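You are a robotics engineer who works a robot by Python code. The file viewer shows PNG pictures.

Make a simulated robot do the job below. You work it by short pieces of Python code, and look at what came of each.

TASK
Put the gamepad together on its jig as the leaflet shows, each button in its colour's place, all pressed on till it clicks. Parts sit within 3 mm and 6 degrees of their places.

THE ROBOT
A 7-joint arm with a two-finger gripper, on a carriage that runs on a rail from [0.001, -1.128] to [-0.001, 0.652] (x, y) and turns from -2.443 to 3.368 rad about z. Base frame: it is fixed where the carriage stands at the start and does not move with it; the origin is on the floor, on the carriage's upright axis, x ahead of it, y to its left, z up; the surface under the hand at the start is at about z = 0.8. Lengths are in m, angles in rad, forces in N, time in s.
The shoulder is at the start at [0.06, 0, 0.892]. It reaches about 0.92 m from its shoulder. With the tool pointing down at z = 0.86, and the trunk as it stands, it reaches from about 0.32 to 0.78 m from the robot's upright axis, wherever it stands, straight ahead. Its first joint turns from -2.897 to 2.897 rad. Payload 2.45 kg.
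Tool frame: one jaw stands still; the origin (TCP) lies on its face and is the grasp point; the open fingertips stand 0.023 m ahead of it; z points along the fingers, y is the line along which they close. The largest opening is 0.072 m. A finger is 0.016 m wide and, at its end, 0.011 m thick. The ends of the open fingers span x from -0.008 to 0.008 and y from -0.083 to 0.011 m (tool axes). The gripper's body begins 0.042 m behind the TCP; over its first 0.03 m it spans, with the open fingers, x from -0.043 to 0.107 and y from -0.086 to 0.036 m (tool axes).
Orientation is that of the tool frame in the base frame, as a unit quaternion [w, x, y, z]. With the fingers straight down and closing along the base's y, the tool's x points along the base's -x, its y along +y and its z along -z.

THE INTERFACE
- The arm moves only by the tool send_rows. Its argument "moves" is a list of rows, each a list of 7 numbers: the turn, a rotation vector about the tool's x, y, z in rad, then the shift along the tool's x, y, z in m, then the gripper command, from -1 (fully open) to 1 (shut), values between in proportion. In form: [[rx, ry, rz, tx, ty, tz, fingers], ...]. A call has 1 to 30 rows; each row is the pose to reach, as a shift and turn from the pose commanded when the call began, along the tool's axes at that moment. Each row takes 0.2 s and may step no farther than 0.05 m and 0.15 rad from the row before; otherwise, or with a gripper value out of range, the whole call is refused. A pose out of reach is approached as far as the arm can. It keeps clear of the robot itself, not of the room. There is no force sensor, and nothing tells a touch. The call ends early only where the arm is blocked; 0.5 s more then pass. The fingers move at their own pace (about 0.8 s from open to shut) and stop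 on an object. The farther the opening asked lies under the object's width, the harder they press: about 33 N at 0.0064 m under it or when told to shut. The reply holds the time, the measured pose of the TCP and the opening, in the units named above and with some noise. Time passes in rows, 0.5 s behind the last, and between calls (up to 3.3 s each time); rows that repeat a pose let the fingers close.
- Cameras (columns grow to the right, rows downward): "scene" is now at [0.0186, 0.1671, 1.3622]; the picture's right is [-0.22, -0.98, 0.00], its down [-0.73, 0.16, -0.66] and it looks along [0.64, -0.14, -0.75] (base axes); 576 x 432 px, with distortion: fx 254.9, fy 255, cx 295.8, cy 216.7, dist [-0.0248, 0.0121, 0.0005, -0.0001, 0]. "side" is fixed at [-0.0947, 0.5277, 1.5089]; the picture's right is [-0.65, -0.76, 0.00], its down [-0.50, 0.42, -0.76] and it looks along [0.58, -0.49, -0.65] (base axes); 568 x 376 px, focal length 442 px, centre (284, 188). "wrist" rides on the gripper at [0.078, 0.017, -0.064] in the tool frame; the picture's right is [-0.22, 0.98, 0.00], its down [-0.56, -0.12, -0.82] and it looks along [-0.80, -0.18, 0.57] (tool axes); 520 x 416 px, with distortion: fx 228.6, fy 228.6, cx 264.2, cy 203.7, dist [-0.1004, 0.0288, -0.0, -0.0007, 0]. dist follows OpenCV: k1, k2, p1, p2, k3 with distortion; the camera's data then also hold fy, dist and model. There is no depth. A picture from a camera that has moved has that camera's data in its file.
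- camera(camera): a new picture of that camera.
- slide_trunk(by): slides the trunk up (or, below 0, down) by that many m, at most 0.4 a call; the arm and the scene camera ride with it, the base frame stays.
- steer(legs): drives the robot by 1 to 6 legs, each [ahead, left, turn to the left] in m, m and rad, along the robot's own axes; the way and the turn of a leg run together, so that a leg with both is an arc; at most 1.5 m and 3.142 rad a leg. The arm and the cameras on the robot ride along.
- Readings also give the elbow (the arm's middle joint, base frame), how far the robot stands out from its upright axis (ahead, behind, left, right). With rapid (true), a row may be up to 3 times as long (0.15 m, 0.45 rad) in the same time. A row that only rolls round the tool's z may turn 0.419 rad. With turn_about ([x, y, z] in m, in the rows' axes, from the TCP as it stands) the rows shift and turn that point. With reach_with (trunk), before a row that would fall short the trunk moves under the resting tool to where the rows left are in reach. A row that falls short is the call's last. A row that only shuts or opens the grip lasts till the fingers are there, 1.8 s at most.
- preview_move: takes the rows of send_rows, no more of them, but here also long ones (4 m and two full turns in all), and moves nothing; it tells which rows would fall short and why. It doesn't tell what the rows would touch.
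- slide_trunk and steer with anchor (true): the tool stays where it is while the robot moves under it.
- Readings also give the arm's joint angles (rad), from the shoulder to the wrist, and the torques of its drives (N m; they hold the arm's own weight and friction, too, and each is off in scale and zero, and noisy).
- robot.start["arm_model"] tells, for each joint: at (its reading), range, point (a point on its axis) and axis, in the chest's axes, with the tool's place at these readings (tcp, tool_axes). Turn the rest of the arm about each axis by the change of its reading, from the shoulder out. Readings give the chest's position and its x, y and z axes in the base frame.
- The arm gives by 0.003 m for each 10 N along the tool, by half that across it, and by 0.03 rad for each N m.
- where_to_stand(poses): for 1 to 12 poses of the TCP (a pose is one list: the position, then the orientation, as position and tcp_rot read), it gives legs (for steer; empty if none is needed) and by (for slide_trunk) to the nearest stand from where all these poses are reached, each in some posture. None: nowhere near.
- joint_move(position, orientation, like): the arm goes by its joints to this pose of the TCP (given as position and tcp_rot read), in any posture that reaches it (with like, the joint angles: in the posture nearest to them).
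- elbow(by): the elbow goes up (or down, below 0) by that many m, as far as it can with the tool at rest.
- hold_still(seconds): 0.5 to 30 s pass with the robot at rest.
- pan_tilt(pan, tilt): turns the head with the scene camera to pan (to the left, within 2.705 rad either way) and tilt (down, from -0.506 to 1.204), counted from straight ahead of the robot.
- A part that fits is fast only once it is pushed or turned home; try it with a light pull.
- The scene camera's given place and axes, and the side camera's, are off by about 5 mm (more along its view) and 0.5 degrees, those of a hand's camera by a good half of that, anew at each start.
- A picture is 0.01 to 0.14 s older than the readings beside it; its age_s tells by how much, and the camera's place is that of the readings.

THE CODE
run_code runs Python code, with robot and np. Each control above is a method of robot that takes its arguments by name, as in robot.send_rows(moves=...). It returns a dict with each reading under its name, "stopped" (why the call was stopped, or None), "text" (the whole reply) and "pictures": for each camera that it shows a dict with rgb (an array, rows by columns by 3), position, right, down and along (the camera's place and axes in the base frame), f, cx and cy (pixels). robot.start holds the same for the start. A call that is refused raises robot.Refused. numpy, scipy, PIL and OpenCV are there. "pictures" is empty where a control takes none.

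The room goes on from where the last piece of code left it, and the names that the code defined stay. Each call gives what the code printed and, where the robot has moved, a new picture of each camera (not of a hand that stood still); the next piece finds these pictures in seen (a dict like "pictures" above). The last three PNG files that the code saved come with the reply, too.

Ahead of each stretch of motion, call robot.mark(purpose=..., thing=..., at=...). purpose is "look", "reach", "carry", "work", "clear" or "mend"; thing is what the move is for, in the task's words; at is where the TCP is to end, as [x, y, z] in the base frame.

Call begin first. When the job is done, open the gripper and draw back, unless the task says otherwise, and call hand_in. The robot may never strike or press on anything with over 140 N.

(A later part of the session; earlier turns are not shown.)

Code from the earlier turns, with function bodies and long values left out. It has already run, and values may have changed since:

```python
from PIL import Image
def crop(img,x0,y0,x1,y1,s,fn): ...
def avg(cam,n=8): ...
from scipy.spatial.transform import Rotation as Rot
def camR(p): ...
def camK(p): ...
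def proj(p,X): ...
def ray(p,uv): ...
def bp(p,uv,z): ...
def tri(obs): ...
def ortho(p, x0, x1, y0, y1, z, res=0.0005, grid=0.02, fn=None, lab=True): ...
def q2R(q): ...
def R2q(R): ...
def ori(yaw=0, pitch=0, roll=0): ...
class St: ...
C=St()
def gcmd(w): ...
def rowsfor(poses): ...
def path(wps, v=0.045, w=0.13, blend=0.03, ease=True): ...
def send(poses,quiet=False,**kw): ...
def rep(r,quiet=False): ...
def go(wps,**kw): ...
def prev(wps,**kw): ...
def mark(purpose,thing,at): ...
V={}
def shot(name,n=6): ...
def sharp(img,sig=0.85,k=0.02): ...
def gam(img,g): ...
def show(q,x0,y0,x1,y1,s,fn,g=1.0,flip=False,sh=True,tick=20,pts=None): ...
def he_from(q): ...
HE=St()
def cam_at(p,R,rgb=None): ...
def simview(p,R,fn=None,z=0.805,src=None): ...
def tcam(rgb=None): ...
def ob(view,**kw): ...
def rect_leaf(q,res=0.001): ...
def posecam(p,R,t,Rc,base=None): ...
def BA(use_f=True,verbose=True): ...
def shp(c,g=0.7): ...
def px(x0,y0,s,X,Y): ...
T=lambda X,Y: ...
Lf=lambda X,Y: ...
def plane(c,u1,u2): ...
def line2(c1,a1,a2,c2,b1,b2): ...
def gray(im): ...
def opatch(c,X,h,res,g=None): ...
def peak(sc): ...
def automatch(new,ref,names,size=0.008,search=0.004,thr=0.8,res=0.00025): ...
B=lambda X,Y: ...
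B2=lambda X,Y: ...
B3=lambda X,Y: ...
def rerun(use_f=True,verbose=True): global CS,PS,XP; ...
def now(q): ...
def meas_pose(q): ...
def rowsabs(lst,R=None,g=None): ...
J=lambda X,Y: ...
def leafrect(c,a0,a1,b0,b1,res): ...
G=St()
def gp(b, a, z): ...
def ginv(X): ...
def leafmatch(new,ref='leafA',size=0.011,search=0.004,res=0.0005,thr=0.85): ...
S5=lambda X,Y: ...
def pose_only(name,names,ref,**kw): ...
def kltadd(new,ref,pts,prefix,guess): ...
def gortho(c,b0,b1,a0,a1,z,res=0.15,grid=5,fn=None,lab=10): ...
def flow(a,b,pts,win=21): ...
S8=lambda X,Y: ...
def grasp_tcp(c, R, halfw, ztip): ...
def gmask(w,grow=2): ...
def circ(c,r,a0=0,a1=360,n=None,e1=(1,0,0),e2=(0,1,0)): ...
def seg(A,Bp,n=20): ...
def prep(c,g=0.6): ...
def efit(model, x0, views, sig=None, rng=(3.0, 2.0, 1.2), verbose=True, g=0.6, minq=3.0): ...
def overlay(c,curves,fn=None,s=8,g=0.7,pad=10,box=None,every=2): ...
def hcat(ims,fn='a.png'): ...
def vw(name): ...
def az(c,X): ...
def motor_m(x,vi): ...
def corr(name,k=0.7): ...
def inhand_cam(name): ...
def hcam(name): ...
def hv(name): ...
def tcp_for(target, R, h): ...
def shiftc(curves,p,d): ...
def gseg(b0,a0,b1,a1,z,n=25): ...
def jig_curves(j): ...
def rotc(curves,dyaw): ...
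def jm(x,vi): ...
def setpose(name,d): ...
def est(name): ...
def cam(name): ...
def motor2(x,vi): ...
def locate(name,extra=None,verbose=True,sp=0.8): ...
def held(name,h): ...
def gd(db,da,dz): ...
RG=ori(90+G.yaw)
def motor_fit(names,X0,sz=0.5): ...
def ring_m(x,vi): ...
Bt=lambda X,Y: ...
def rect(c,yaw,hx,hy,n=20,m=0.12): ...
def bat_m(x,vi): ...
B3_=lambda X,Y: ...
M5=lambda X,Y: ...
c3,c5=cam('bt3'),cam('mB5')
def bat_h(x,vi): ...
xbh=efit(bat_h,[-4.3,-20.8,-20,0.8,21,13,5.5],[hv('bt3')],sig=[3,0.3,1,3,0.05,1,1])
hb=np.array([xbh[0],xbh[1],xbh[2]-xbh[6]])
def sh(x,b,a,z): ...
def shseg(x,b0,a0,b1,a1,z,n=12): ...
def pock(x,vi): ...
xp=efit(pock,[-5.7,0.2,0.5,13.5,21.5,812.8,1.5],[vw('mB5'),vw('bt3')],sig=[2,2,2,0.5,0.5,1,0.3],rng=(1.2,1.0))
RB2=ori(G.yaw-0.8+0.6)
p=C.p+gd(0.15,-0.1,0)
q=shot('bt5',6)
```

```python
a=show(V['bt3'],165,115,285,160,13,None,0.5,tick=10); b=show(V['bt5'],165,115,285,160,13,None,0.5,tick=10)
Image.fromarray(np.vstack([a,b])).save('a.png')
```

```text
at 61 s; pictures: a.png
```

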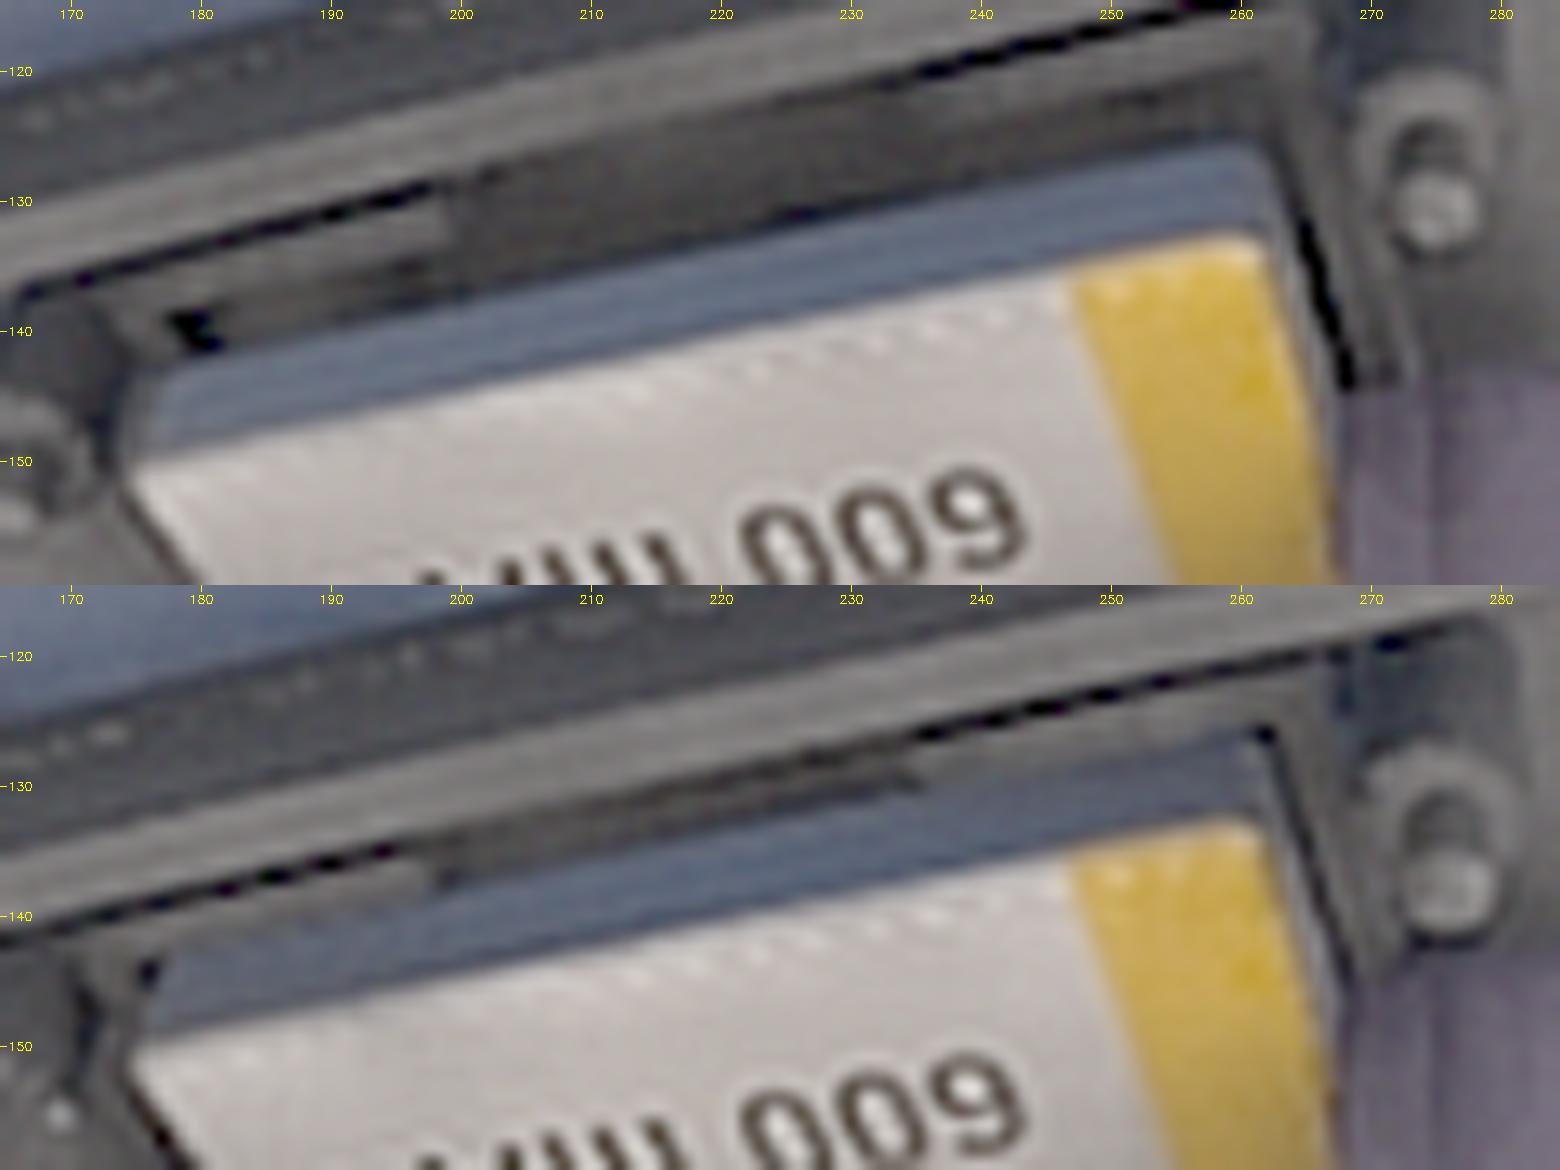

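```python
send(rowsabs([p+gd(0,0,-14),p+gd(0,0,-18)],R=RB2))
q=shot('bt6',4); locate('bt6',sp=1.5); print(ginv(held('bt6',hb)),flow('bt3','bt6',[(220,160)]))
send(rowsabs([p+gd(0,0,-11),p+gd(0,0,-5),p+gd(0,0,-3.2)],R=RB2))
q=shot('bt7',4); locate('bt7',sp=1.5); print(ginv(held('bt7',hb)))
print('battery, post, motor, jig pin',flow('bt5','bt7',[(220,160),(276,133),(362,52),(286,42)],15))
```

```text
t 61.6 cmd [0.4577 0.3354 0.8245] dp mm [ 0.9 -0.8 12.4] dr mrad [-5.1 -6.7  0.9] w 0.0408 q [-0.52  0.6   0.26  1.73 -0.47  0.98  0.35] tau [1.26, -5.29, -0.85, 0.39, 0.06, -0.58, -0.11] chest z 0.8935
fit [ 0.32  0.47  0.75  0.28 -0.85  0.18] +- [0.25 0.26 0.11 1.51 1.61 1.5 ] n 71 med 0.05
bt6 tcp in G [ -0.66  21.08 836.81] err to cmd [ 0.3   0.24 12.31] rot [-5.7 -5.9  1.3]
[ -5.233    0.2078 812.0089] [[0.01 0.01]]
t 62.5 cmd [0.4577 0.3354 0.8393] dp mm [-0.2 -0.9  0. ] dr mrad [-0.3  2.   0.9] w 0.0408 q [-0.5   0.6   0.29  1.73 -0.48  1.    0.35] tau [0.76, -17.27, 0.98, -7.38, -0.05, 0.1, -0.14] chest z 0.8924
fit [ 0.59  0.2   0.45 -0.43 -0.7   0.18] +- [0.25 0.26 0.11 1.54 1.62 1.49] n 71 med 0.05
bt7 tcp in G [ -0.54  20.2  839.21] err to cmd [ 0.42 -0.63 -0.09] rot [-0.   2.1  1.5]
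[ -5.2633  -0.478  814.2847]
battery, post, motor, jig pin [[-0.02 -0.04]
 [ 1.28 -3.75]
 [ 0.82 -3.35]
 [ 0.95 -3.03]]
at 63 s; pictures: scene, wrist, side
```

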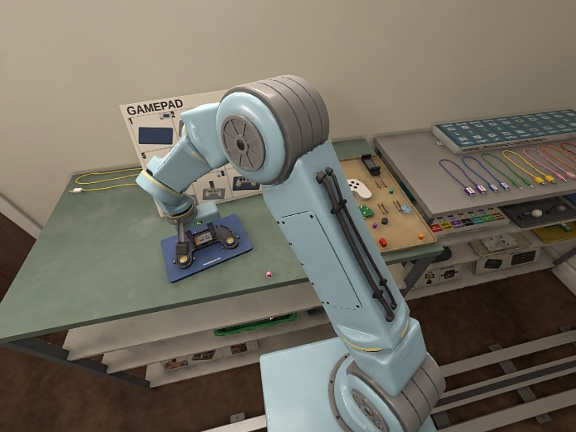

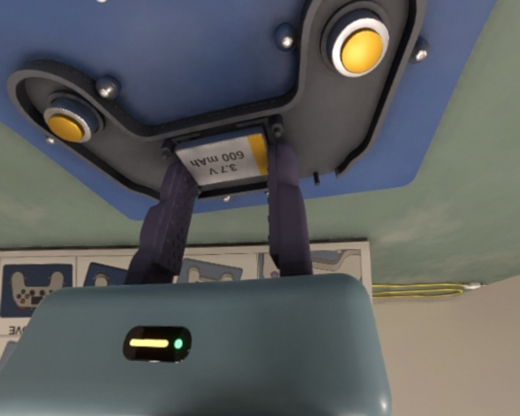

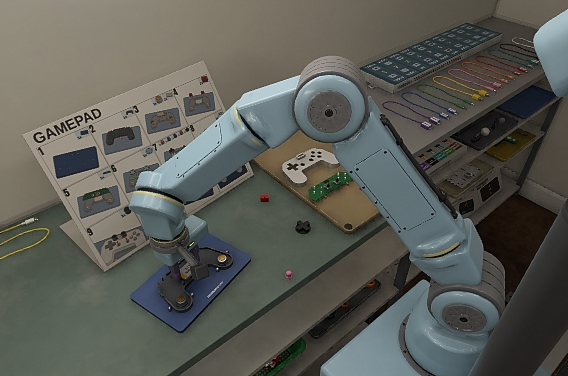

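```python
g1=gcmd(0.046)
send(rowsabs([p+gd(0,0.3,-5),p+gd(0,0.3,-6.5)],R=RB2))
mark('clear','battery',C.p+[0,0,0.03])
send(rowsabs([[*(p+gd(0,0.3,-6.5)),g1],[*(p+gd(0,1.2,-4)),g1],[*(p+gd(0,1.5,6)),g1]],R=RB2))
q=shot('bt8',8); locate('bt8',sp=1.2)
def bat_g(x,vi):
    return [shseg(x,13.15,-18,13.15,18,x[3]),shseg(x,-13.15,-18,-13.15,18,x[3]),shseg(x,-11,21,11,21,x[3]),shseg(x,-11,-21,11,-21,x[3])]
xg=efit(bat_g,[-5.4,0.2,0.6,816.5],[vw('bt8')],sig=[0.5,2,2,2])
overlay(cam('bt8'),bat_g(xg,0),'a.png',s=9,g=0.5,pad=18,every=1);
```

```text
t 63.1 cmd [0.4576 0.3357 0.836 ] dp mm [0.4 1.1 1.3] dr mrad [0.  0.  0.9] w 0.0408 q [-0.5   0.6   0.29  1.73 -0.48  0.99  0.35] tau [1.43, -15.33, -0.13, -5.96, -0.18, 0.04, -0.02] chest z 0.8926
t 64.3 cmd [0.4573 0.3368 0.8485] dp mm [0.1 1.1 0.3] dr mrad [0.  0.  0.9] w 0.0454 q [-0.5   0.58  0.29  1.71 -0.48  1.02  0.34] tau [0.06, -16.62, 0.85, -7.46, -0.09, 0.13, -0.09] chest z 0.8926
fit [ 0.41 -0.03  0.38 -0.11 -0.48  0.16] +- [0.25 0.26 0.12 1.56 1.66 1.51] n 71 med 0.05
bt8 tcp in G [ -0.8   22.69 849.02] err to cmd [0.16 0.35 0.52] rot [-0.3  0.1  1.2]
fit [ -5.08  -0.06   0.23 815.48] +- [0.33 0.29 0.38 0.44] n 38 med 0.10
at 64 s; pictures: scene, wrist, side, a.png
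```

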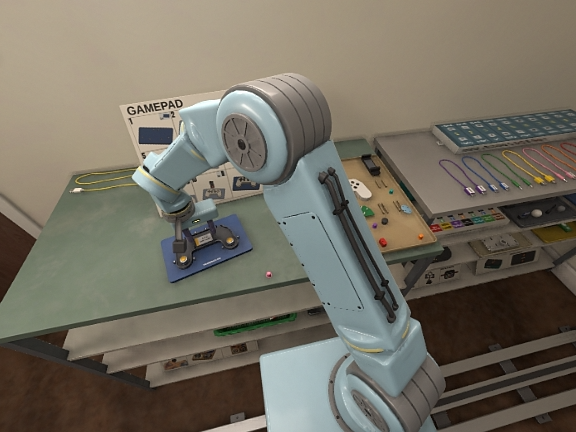

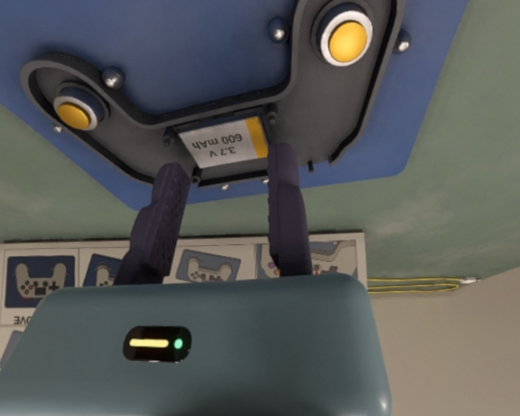

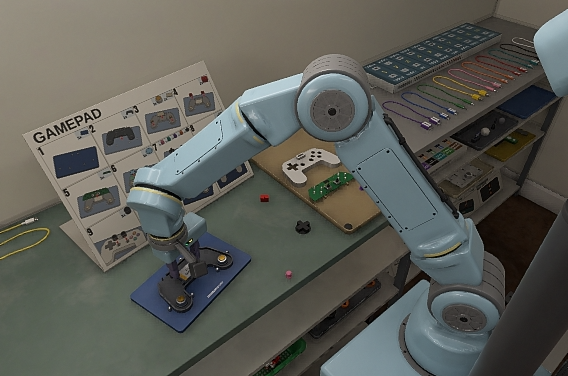

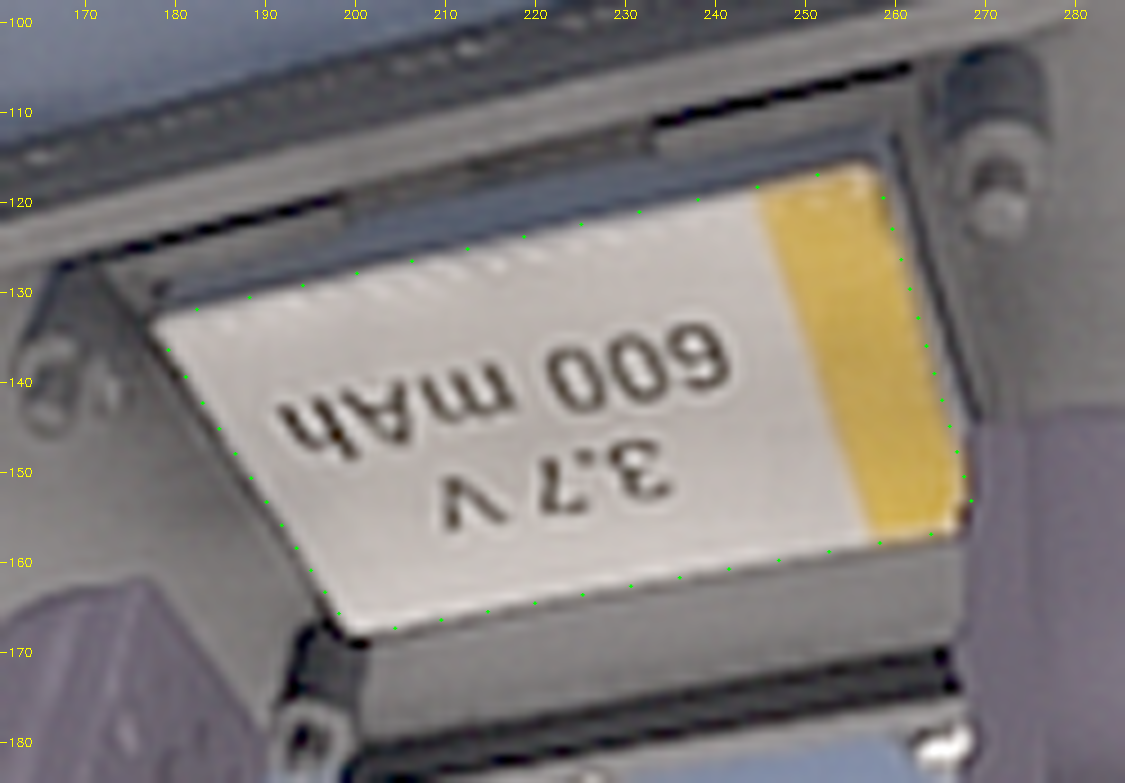

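```python
TIP=0.0241
def press_rows(pt,depth=0.012,up=0.006):
    c=np.array(pt)+[0,0,TIP]
    return [c+[0,0,0.002],c-[0,0,0.003],c-[0,0,depth*0.66],c-[0,0,depth],c-[0,0,depth],c-[0,0,depth*0.4],c+[0,0,up]]
RF=ori(G.yaw)
pbt=gp(-5.2,0,0.8155); pmL=gp(-44.3,58.4,0.822); pmR=gp(-43.3,-59.0,0.822)
mark('work','battery',pbt+[0,0,TIP])
ps=[(C.p+(pbt+[0,0,TIP+0.009]-C.p)*s,RF,g) for s,g in ((0.3,0.4),(0.6,1.0),(0.9,1.0))]+[(pbt+[0,0,TIP+0.007],RF,1.0)]
send(ps+rowsabs(press_rows(pbt)[:5],R=RF,g=1.0))
q=shot('bt9',3); locate('bt9',sp=2)
send(rowsabs(press_rows(pbt,up=0.009)[5:]+[pbt+(pmL-pbt)*0.15+[0,0,TIP+0.016]]),quiet=True)
mark('work','motor',pmL+[0,0,TIP])
send(rowsabs([pbt+(pmL-pbt)*0.65+[0,0,TIP+0.014],pmL+[0,0,TIP+0.007]]+press_rows(pmL)[:5]))
q=shot('mB6',3); locate('mB6',sp=2)
mark('work','motor',pmR+[0,0,TIP])
send(rowsabs(press_rows(pmL,up=0.007)[5:]+[pmL+(pmR-pmL)*s+[0,0,TIP+h] for s,h in((0.2,0.013),(0.55,0.014),(0.88,0.012),(1,0.007))]+press_rows(pmR)[:5]))
q=shot('mA11',3); locate('mA11',sp=2)
```

```text
t 66.2 cmd [0.4592 0.3141 0.8276] dp mm [ 0.  -0.3 12.3] dr mrad [ 2.8 -5.7 -0.6] w 0.0000 q [-0.46  0.57  0.29  1.77 -0.47  0.96  0.33] tau [0.36, -4.79, -0.55, 0.67, 0.04, -0.46, -0.05] chest z 0.8927
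fit [-0.06  0.34  0.96 -0.25 -0.63 -0.22] +- [0.24 0.23 0.07 1.39 1.57 1.52] n 76 med 0.05
bt9 tcp in G [ -5.09   0.36 840.5 ] err to cmd [ 0.11  0.36 12.9 ] rot [ 2.8 -4.3 -1.4]
t 68.8 cmd [0.4059 0.3599 0.8341] dp mm [-1.2  1.3 12.2] dr mrad [ 7.  -7.1 -2.6] w 0.0000 q [-0.6   0.55  0.29  1.8  -0.46  0.96  0.47] tau [-0.09, -5.31, -0.71, -0.14, 0.03, -0.49, 0.03] chest z 0.8922
fit [ 0.02 -0.01  0.25 -0.92 -0.04 -1.46] +- [0.07 0.18 0.22 1.38 1.35 0.84] n 127 med 0.06
mB6 tcp in G [-44.8   59.41 846.37] err to cmd [-0.5   1.01 12.27] rot [ 5.9 -6.3 -2.8]
t 71.2 cmd [0.4383 0.2471 0.8341] dp mm [ 1.1  0.1 11.7] dr mrad [ 2.8 -5.7 -2.6] w 0.0000 q [-0.36  0.46  0.28  1.97 -0.41  0.86  0.25] tau [0.83, -2.51, -2.02, 0.32, -0.18, -0.72, -0.01] chest z 0.8921
fit [-0.2   1.26  0.28  0.22 -0.07 -0.34] +- [0.14 0.24 0.26 1.63 1.59 1.06] n 89 med 0.06
mA11 tcp in G [-42.58 -57.98 845.89] err to cmd [ 0.72  1.02 11.79] rot [ 2.2 -5.8 -2.5]
at 71 s; pictures: scene, wrist, side
```

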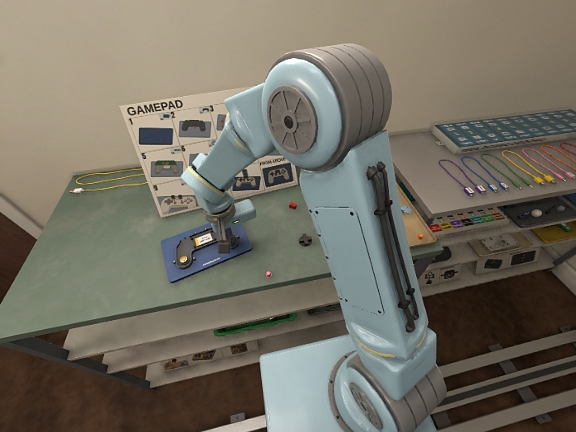

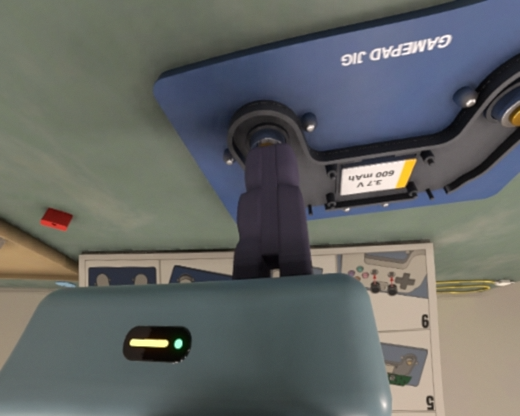

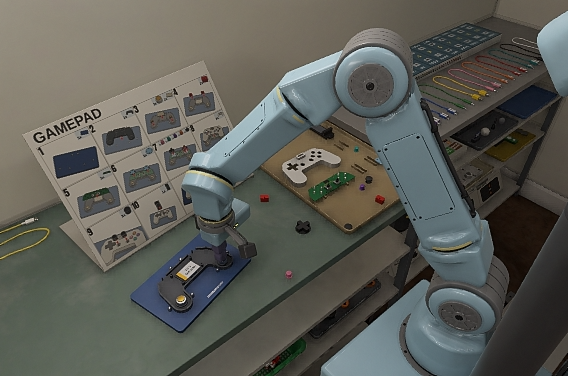

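```python
TIP=0.0242
a=show(V['mB1'],298,25,378,95,8,None,0.8,tick=10); b=show(V['mB2'],310,35,390,105,8,None,0.8,tick=10); c=show(V['mA11'],35,200,80,238,8,None,0.8,tick=10)
hcat([a,b,c])
ims=[ortho(shp(cam(k),0.8),0.335,0.37,-0.16,-0.125,0.815,0.0001,0.005) for k in ['mB1','start']]+[ortho(shp(cam(k),0.8),0.52,0.555,0.043,0.078,0.8118,0.0001,0.005) for k in ['mA11','start']]
hcat(ims,'b.png')
```

```text
at 71 s; pictures: a.png, b.png
```

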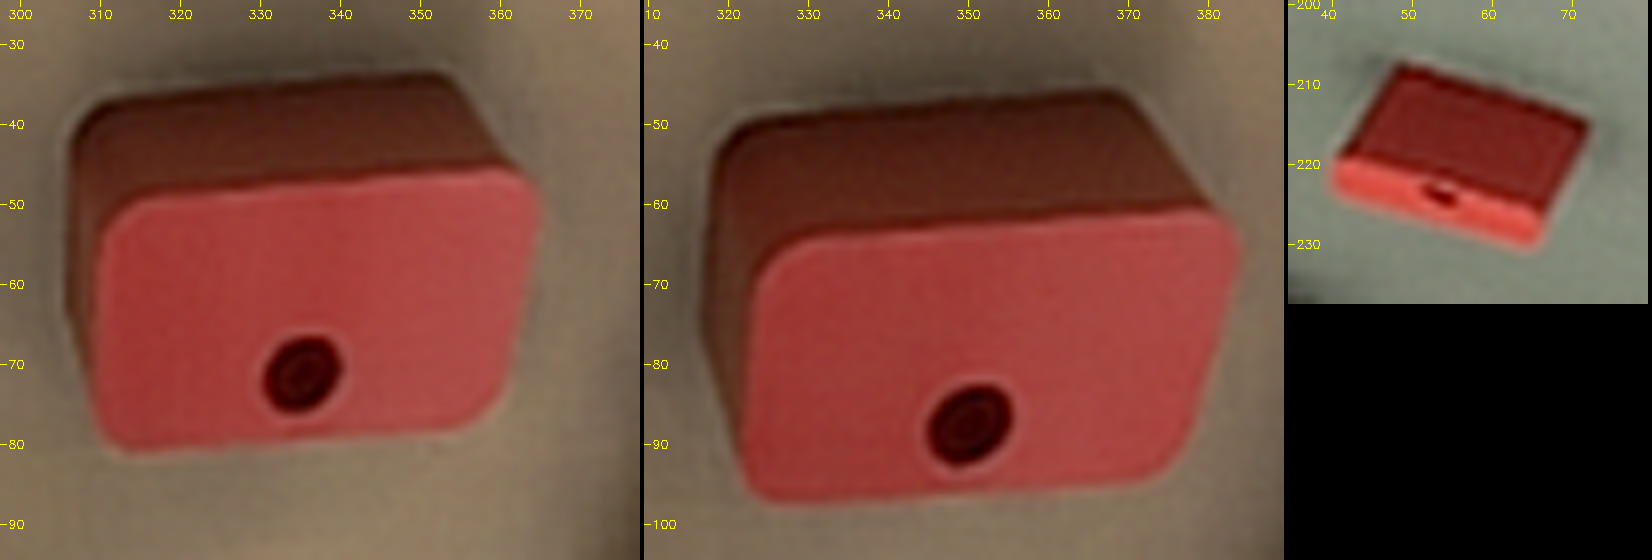

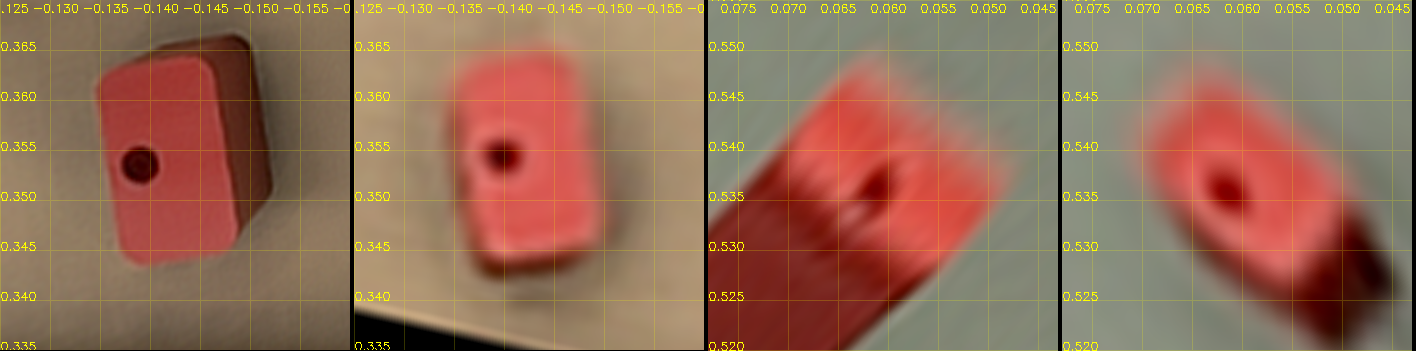

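```python
def approach(wps,R,final,slow=(0.006,0.003,0.0),**kw):
    ps=path(wps+[(final+[0,0,0.011],R,None)],**kw)
    return ps+[(final+[0,0,h],R,ps[-1][2]) for h in slow]
cA_=np.array([0.5378,0.0594]); RtA=ori(43)
pt=grasp_tcp(cA_,RtA,0.010,0.818)
mark('reach','trigger',grasp_tcp(cA_,RtA,0.007,0.806))
send(rowsabs([pmR+[0,0,TIP-0.004],pmR+[0,0,TIP+0.006]])+[(p_,R_,g_) for p_,R_,g_ in []],quiet=True)
send(approach([(pmR+[0.01,-0.02,TIP+0.028],None,0.9),(pt+[-0.005,0.01,0.03],RtA,gcmd(0.021))],RtA,pt))
q=shot('tA1',8); now(q)
def rrect(c,yaw,hx,hy,r=2.2):
    # hx: half length (along the local x), hy: half depth; straight parts only
    R=Rot.from_euler('z',yaw,degrees=True).as_matrix(); c=np.array(c,float); P_=lambda x,y:(c+R@np.array([x,y,0]))*1e-3
    return P_,[seg(P_(-hx+r,hy),P_(hx-r,hy),14),seg(P_(-hx+r,-hy),P_(hx-r,-hy),14),seg(P_(hx,-hy+r),P_(hx,hy-r),8),seg(P_(-hx,-hy+r),P_(-hx,hy-r),8)]
def trig_curves(x):
    P_,cs=rrect(x[:3],x[3],x[4],x[5]); return cs+[circ(P_(0,x[6]),x[7]*1e-3,n=16)]
xB=efit(lambda x,vi:trig_curves(x),[354,-141.5,815.3,8.5,10,6,2.6,1.85],[vw('mB1'),vw('mB2'),vw('start')],rng=(2.5,1.5,1.2))
X0=bp(cam('tA1'),np.array([252.,150.]),0.8118)
xA=efit(lambda x,vi:trig_curves(x),[537.8,59.4,811.8,43,*xB[4:]],[vw('tA1'),vw('start')],sig=[5,5,1,10,0.1,0.1,0.1,0.1],rng=(5,3,1.5,1.2))
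hcat([overlay(cam('tA1'),trig_curves(xA),s=10,pad=20,every=1),overlay(cam('mB1'),trig_curves(xB),s=8,every=1)])
```

```text
t 74.3 cmd [0.531  0.0667 0.841 ] dp mm [ 0.4  0.6 -0.9] dr mrad [ 1.5 -3.7  1.2] w 0.0208 q [ 0.12  0.52  0.35  1.89 -0.48  0.9  -0.62] tau [0.14, -15.81, 0.62, -6.57, -0.02, -0.11, -0.01] chest z 0.8921
picture reading dp [ 0.3  1.9 -0.7] dr [ 2.7 -2.6  1.5]
fit [ 354.43 -142.03  816.66    8.98    9.86    6.14    2.36    1.64] +- [0.08 0.1  0.21 0.46 0.05 0.05 0.09 0.05] n 137 med 0.13
fit [537.32  60.12 811.93  51.55   9.9    6.12   2.34   1.62] +- [0.57 0.28 0.68 0.94 0.08 0.08 0.09 0.07] n 109 med 0.15
at 74 s; pictures: scene, wrist, side, a.png
```

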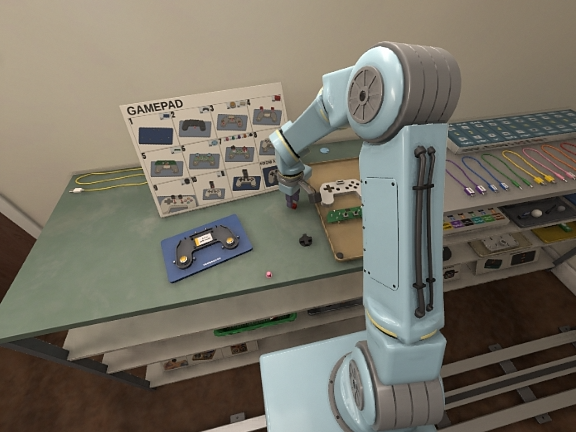

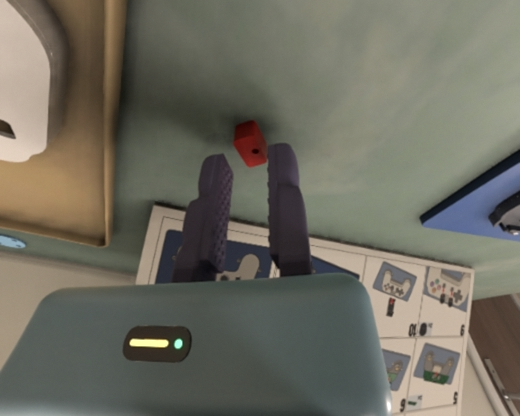

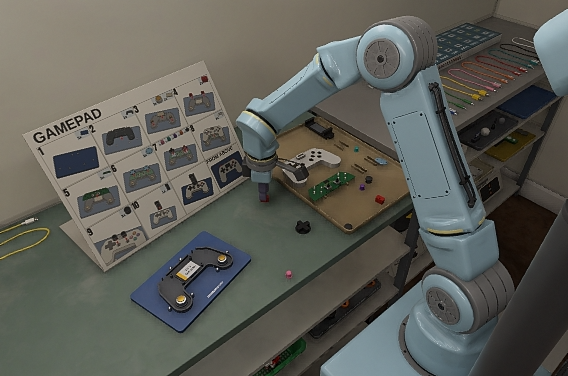

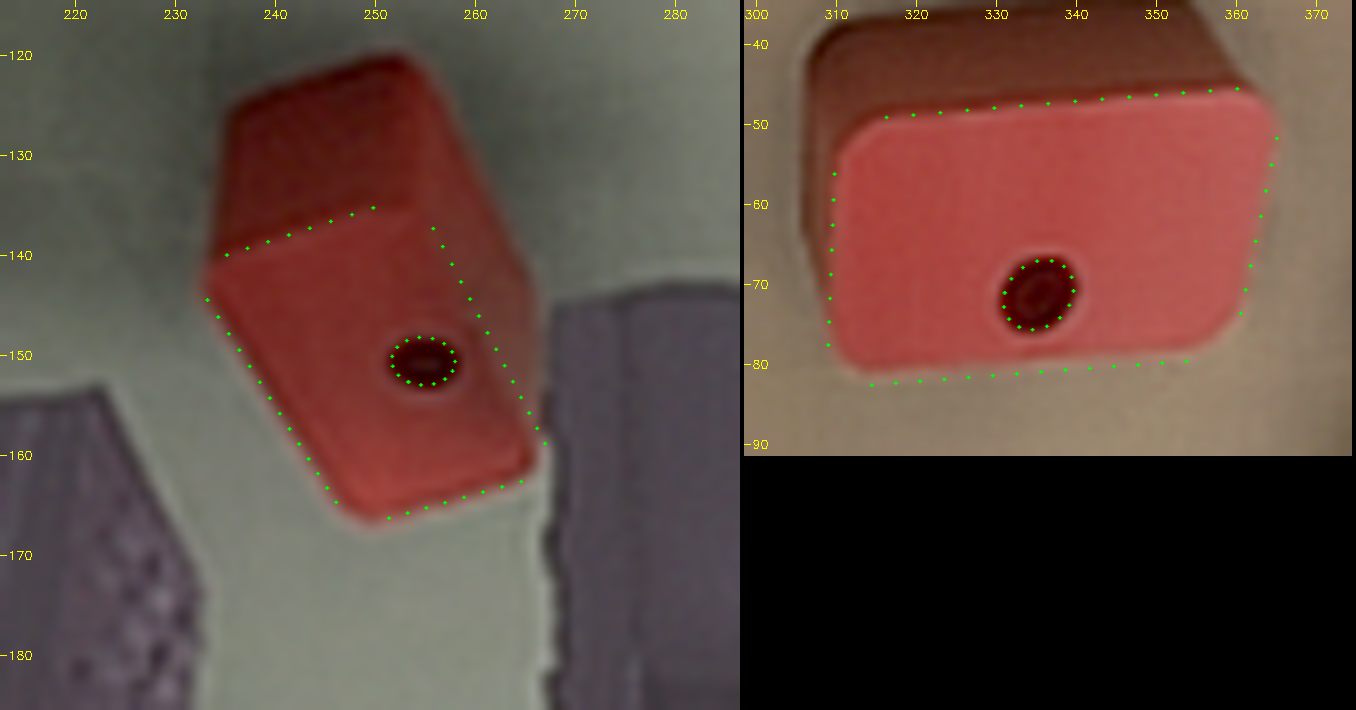

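```python
xB=efit(lambda x,vi:trig_curves(x),[354,-141.5,816,8.5,10,5.8,2.6,1.8],[vw('mB1')],sig=[5,5,0.3,10,1,1,1,1],rng=(2.5,1.5,1.2),g=0.8)
def trig_c2(x,vi):
    P_,cs=rrect([x[0],x[1],x[8]],x[3],x[4],x[5]); return trig_curves(x)+[cs[3]]
xA=efit(trig_c2,[*xA[:4],*xB[4:],799.4],[vw('tA1')],sig=[5,5,2,10,0.2,0.2,0.2,0.2,0.3],rng=(2,1.5,1.2),g=0.8)
RtA=ori(xA[3])
p=grasp_tcp(xA[:2]*1e-3,RtA,0.0072,xA[2]*1e-3-0.0065)+corr('tA1',0.5)
send([(p+[0,0,0.009],ori((xA[3]+43)/2+2),C.g),(p+[0,0,0.005],RtA,C.g),(p,RtA,C.g),(p,RtA,1.0)])
q=shot('tA2',8); now(q)
def trig_h(x,vi):
    P_,cs=rrect([x[0],x[1],x[2]-x[8]],x[3],x[4],x[5]); t=trig_curves(x); return [t[2],t[3],t[4],cs[3]]
xth=efit(trig_h,[0,-5.3,-16.5,0,*xA[4:8],xA[2]-xA[8]],[hv('tA2')],sig=[3,0.5,1,3,0.1,0.1,0.1,0.1,0.3],rng=(3,2,1.2),g=0.8)
overlay(hcam('tA2'),trig_h(xth,0),'a.png',s=10,pad=20,every=1,g=0.55);
```

```text
fit [ 354.28 -142.04  816.      8.85    9.92    5.88    2.64    1.74] +- [0.11 0.13 0.3  0.48 0.07 0.05 0.1  0.06] n 60 med 0.06
fit [537.5   59.96 812.01  51.43   9.96   5.87   2.61   1.67 799.4 ] +- [0.28 0.14 0.34 0.9  0.11 0.09 0.12 0.09 0.29] n 65 med 0.07
t 75.9 cmd [0.5318 0.0641 0.8287] dp mm [ 0.5  0.5 -0.5] dr mrad [ 4.5 -0.1 -1.6] w 0.0108 q [ 0.15  0.54  0.38  1.9  -0.51  0.87 -0.74] tau [0.82, -15.82, 1.22, -6.86, -0.05, -0.04, -0.07] chest z 0.8921
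picture reading dp [-0.3  0.8 -0.6] dr [ 4.1  0.1 -0.2]
fit [ -0.59  -5.43 -16.69   0.16   9.94   5.87   2.6    1.68  12.55] +- [0.8  0.43 0.82 2.72 0.1  0.1  0.1  0.1  0.28] n 16 med 0.33
at 76 s; pictures: scene, wrist, side, a.png
```

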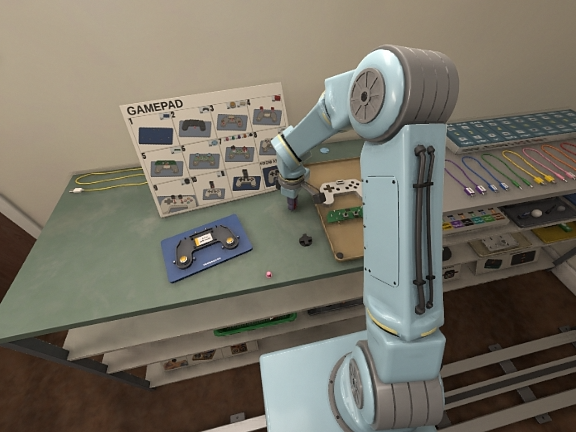

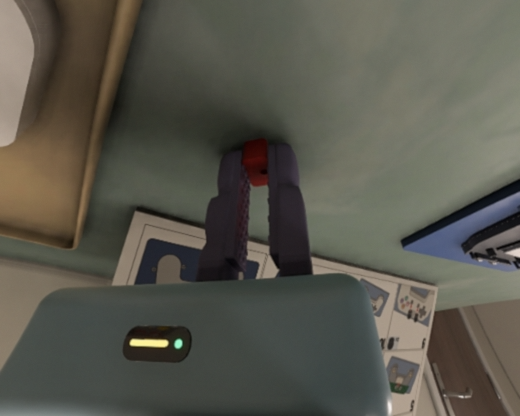

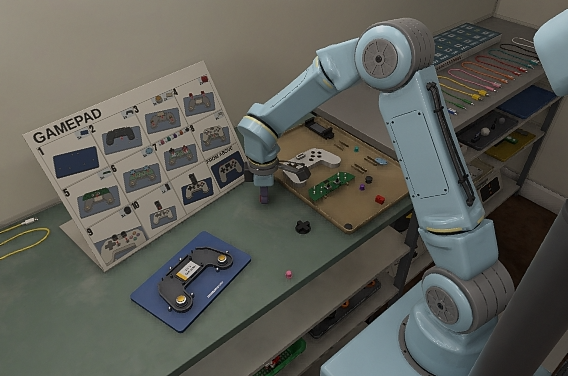

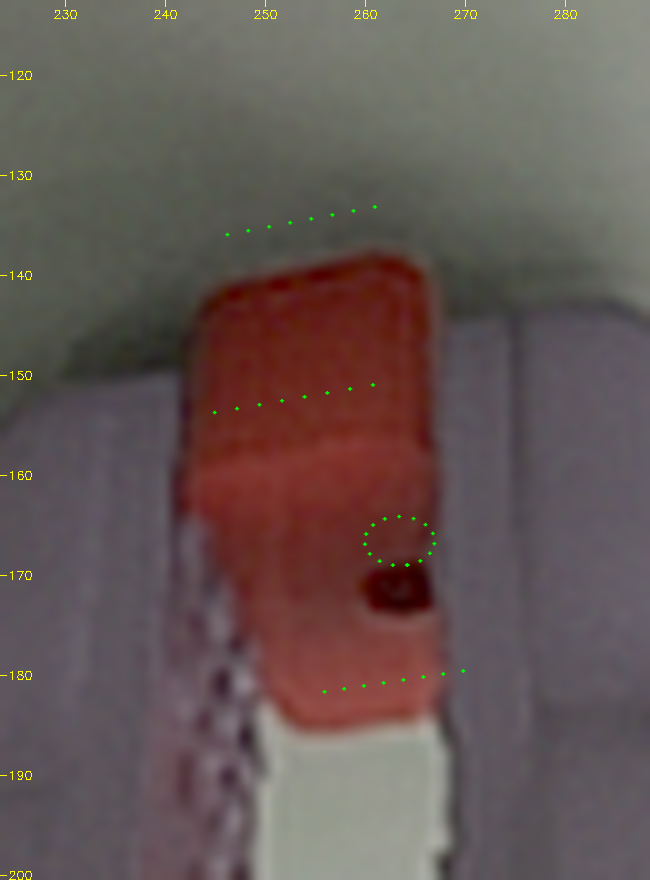

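```python
def trig_h(x,vi):
    Rp=Rot.from_euler('y',x[9],degrees=True).as_matrix(); c=np.array(x[:3])*1e-3
    P_,cs=rrect([x[0],x[1],x[2]-x[8]],x[3],x[4],x[5]); t=trig_curves(x); return [c+(k-c)@Rp.T for k in [t[2],t[3],t[4],cs[3]]]
xth=efit(trig_h,[2.7,-5.3,-16.3,0,*xA[4:8],xA[2]-xA[8],0],[(hcam('tA2'),None)],sig=[3,0.5,2,3,0.1,0.1,0.1,0.1,0.2,3],rng=(3,2,1.2),g=0.8)
overlay(hcam('tA2'),trig_h(xth,0),'a.png',s=8,pad=14,every=1,g=0.55);
for k in ['tA1','tA2']:
    leafmatch(k); print(k,est(k)[0]-V[k]['cp'])
rerun(verbose=False)
for k in ['tA1','tA2']: print(k,est(k)[0]-V[k]['cp'],Rot.from_matrix(est(k)[1]@V[k]['cR'].T).as_rotvec())
print(HE.t)
```

```text
fit [  1.08  -5.75 -15.16  -0.02   9.96   5.87   2.59   1.67  12.61  -0.07] +- [0.74 0.22 0.73 1.71 0.1  0.1  0.1  0.07 0.19 0.84] n 39 med 0.11
tA1 leaf matches 14
tA1 [ 0.0002  0.0008 -0.0004]
tA2 leaf matches 6
tA2 [ 0.      0.0004 -0.0003]
tA1 [ 0.0003  0.0007 -0.0004] [ 0.0017 -0.0027  0.0011]
tA2 [-0.0001  0.0004 -0.0005] [ 0.0025  0.0001 -0.0001]
[ 0.0781  0.0147 -0.0605]
at 76 s; pictures: a.png
```

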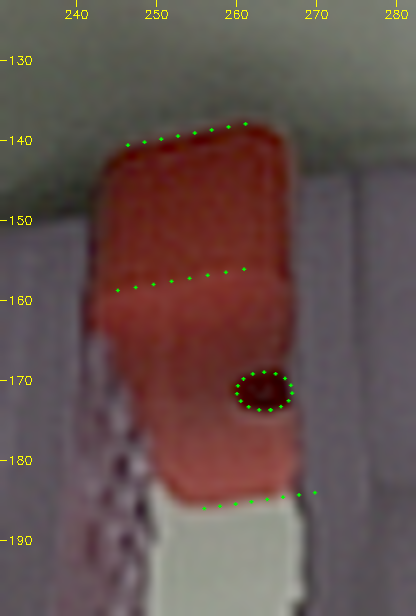

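```python
ht=np.array([xth[0],xth[1]+xth[6],xth[2]-xth[8]]); print(ht)
pinR=gp(24.0,-42,0.818)
ph=tcp_for(pinR+[0,0,0.0135],RG,ht)
mark('carry','trigger',tcp_for(pinR-[0,0,0.0075],RG,ht))
send(approach([(C.p+[-0.003,0.003,0.03],None,None),(ph+[0,-0.008,0.02],RG,None)],RG,ph))
q=shot('tA3',8); locate('tA3',sp=1.2)
a=show(q,200,90,310,200,8,None,0.55,tick=10); b=show(V['mA11'],295,175,350,225,12,None,0.55,tick=10); hcat([a,b])
```

```text
[  1.0839  -3.1543 -27.777 ]
t 78.8 cmd [0.4958 0.2796 0.8593] dp mm [0.3 0.1 0. ] dr mrad [-2.8 -0.4 -4.8] w 0.0108 q [-0.16  0.62  0.6   1.71 -0.72  1.1  -1.21] tau [0.31, -16.66, 2.85, -7.06, -0.07, -0.15, -0.01] chest z 0.8921
fit [-0.21  0.51  0.13  1.3   0.42 -0.28] +- [0.18 0.21 0.16 1.23 1.86 1.02] n 89 med 0.06
tA3 tcp in G [ 20.5  -42.49 859.59] err to cmd [-0.34  0.59  0.31] rot [-1.3  1.6 -4.1]
at 79 s; pictures: scene, wrist, side, a.png
```

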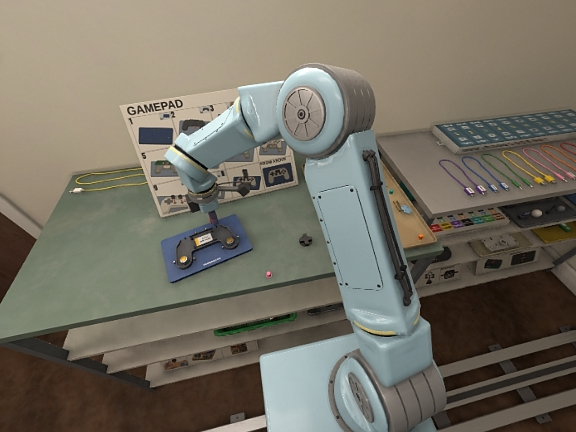

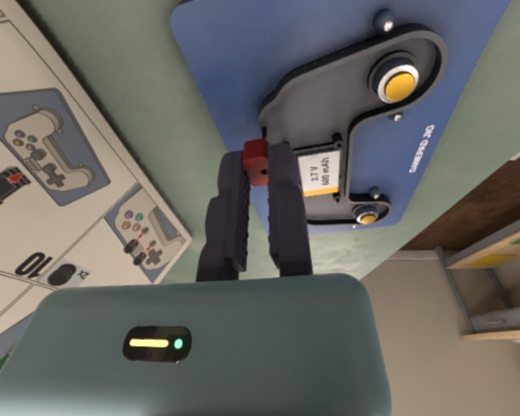

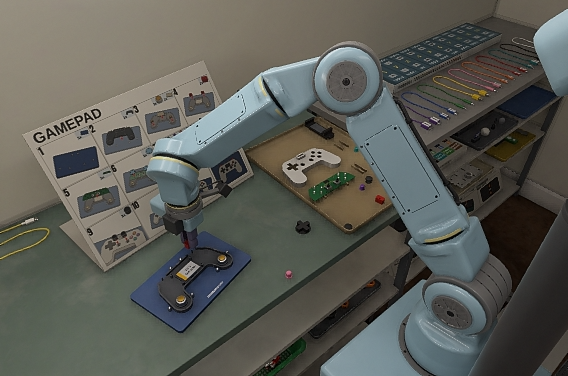

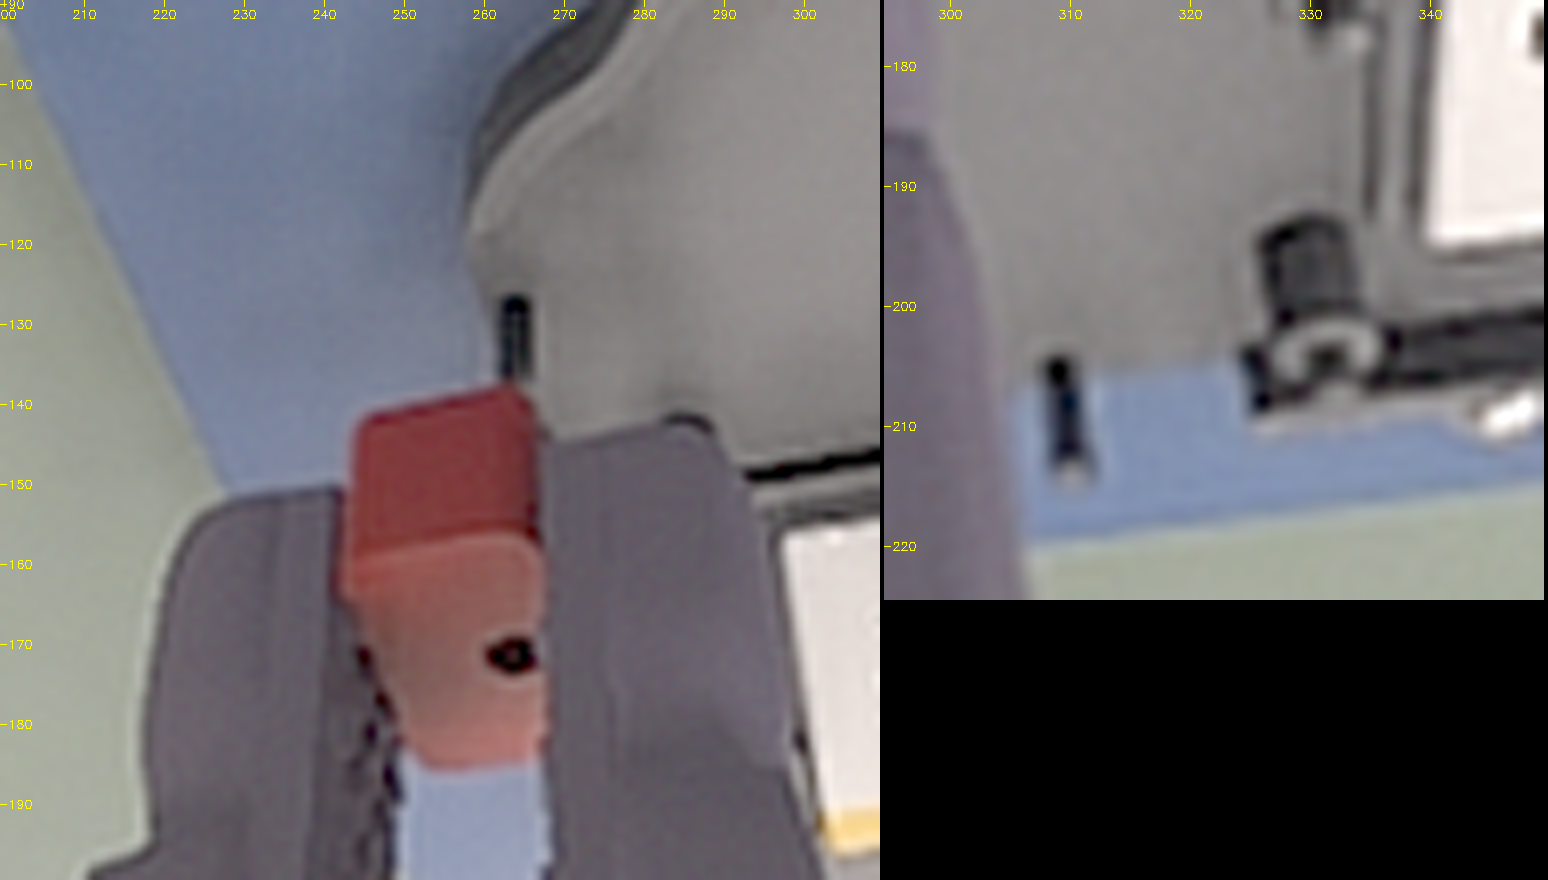

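```python
def pin_sides(c,X,r,z0,z1,n=8):
    a=np.radians(az(c,X)); t_=np.array([-np.sin(a),np.cos(a),0])*r
    A=np.array([X[0],X[1],z0]);Bp=np.array([X[0],X[1],z1]); return [seg(A+t_,Bp+t_,n),seg(A-t_,Bp-t_,n)]
vv=['tA3','mA11']; cc=[cam(k) for k in vv]
def pin_m(x,vi):
    X=gp(x[0],x[1],0.8105); a=az(cc[vi],X)
    return pin_sides(cc[vi],X,x[2]*1e-3,0.812,0.8165)+[circ([X[0],X[1],x[3]*1e-3],x[2]*1e-3,a-40,a+40,5)]
xp=efit(pin_m,[24,-42,1.2,810.5],[vw(k) for k in vv],sig=[3,3,0.3,0.5],rng=(2,1.2,1.0),g=0.8)
print('tip',ginv(bp(cc[1],px(295,175,12,1072-884,472),0.8185)),ginv(bp(cc[1],px(295,175,12,1072-884,472),0.8195)))
xth=efit(trig_h,xth,[(hcam('tA3'),None)],sig=[3,0.5,2,3,0.1,0.1,0.1,0.1,0.2,3],rng=(2,1.2),g=0.8)
ht=np.array([xth[0],xth[1]+xth[6],xth[2]-xth[8]]); print(ht,ginv(held('tA3',ht)))
hcat([overlay(cc[i],pin_m(xp,i),s=14,every=1,g=0.55) for i in (0,1)])
```

```text
fit [ 23.45 -41.11   1.24 810.41] +- [0.09 0.11 0.07 0.2 ] n 42 med 0.05
tip [ 22.7609 -41.1696 818.5   ] [ 21.1166 -41.1918 819.5   ]
fit [  1.22  -5.75 -15.28   0.24   9.97   5.87   2.59   1.6   12.61  -0.25] +- [0.74 0.25 0.74 1.64 0.1  0.1  0.1  0.08 0.19 0.73] n 39 med 0.09
[  1.2199  -3.1568 -27.8908] [ 23.6098 -41.3099 831.6882]
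at 79 s; pictures: a.png
```

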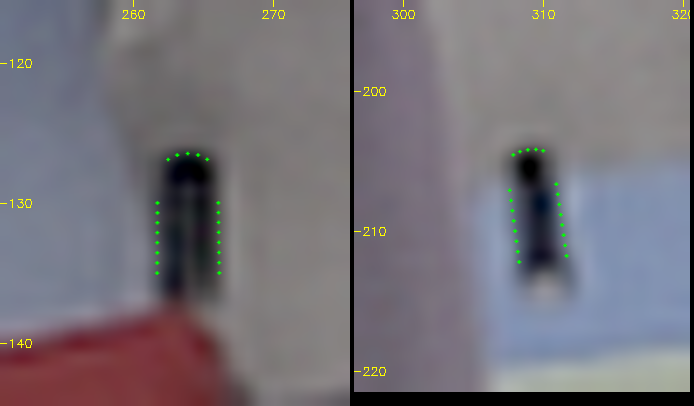

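```python
ht=ht+np.array([0.35,0,-0.4]); pinR=gp(xp[0],xp[1],0.8181)
d=pinR+[0,0,0.0012]-held('tA3',ht); p=C.p+d
send(rowsabs([p+[0,0,0.007],p+[0,0,0.003],p]))
q=shot('tA4',4); locate('tA4'); e=ginv(held('tA4',ht))-ginv(pinR); print(e)
```

```text
t 79.8 cmd [0.4957 0.2794 0.8473] dp mm [0.5 0.3 0.3] dr mrad [-1.6  1.2 -4.8] w 0.0108 q [-0.17  0.64  0.6   1.73 -0.72  1.07 -1.18] tau [0.36, -16.84, 2.92, -6.77, -0.07, -0.15, -0.04] chest z 0.8921
fit [ 0.7   0.31 -0.46  0.3  -0.59 -0.74] +- [0.16 0.11 0.15 1.2  1.83 1.09] n 86 med 0.09
tA4 tcp in G [ 21.12 -42.5  846.9 ] err to cmd [ 0.44  0.73 -0.39] rot [-0.9  0.2 -4.5]
[0.8224 0.1364 0.5052]
at 80 s; pictures: scene, wrist, side
```

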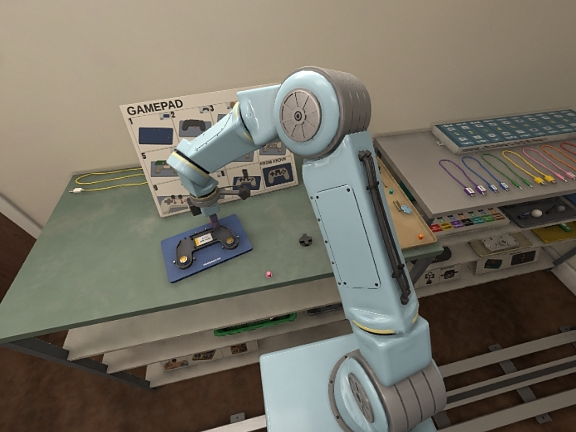

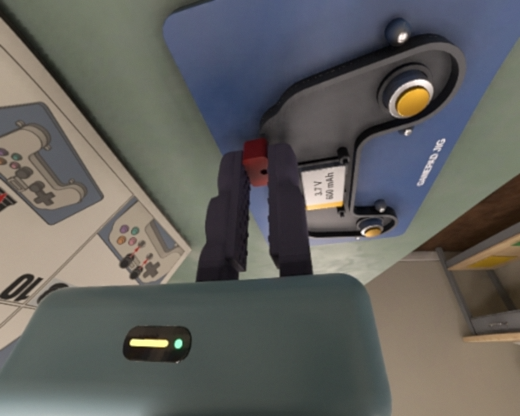

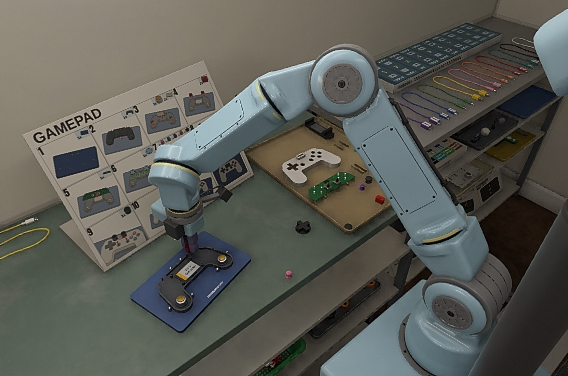

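```python
p=C.p+gd(-0.75,-0.1,0)
send(rowsabs([p,p+gd(0,0,-1.8),p+gd(0,0,-4)]))
q=shot('tA5',4); locate('tA5',sp=1.2); e=ginv(held('tA5',ht))-ginv(pinR); print(e,flow('tA4','tA5',[(262,171)],11))
```

```text
t 80.8 cmd [0.495  0.2791 0.8433] dp mm [ 1.4  0.5 -0.3] dr mrad [-1.6  1.2 -4.8] w 0.0108 q [-0.17  0.64  0.59  1.73 -0.72  1.06 -1.18] tau [-0.06, -17.28, 2.52, -6.9, -0.18, -0.13, -0.04] chest z 0.8921
fit [ 0.35  0.37 -0.24  0.03 -0.03 -0.82] +- [0.16 0.1  0.15 1.22 1.87 1.1 ] n 88 med 0.07
tA5 tcp in G [ 21.03 -43.   843.07] err to cmd [ 1.1   0.33 -0.22] rot [-0.9  1.4 -4.1]
[ 0.7025 -0.3529 -3.3263] [[0. 0.]]
at 81 s; pictures: scene, wrist, side
```

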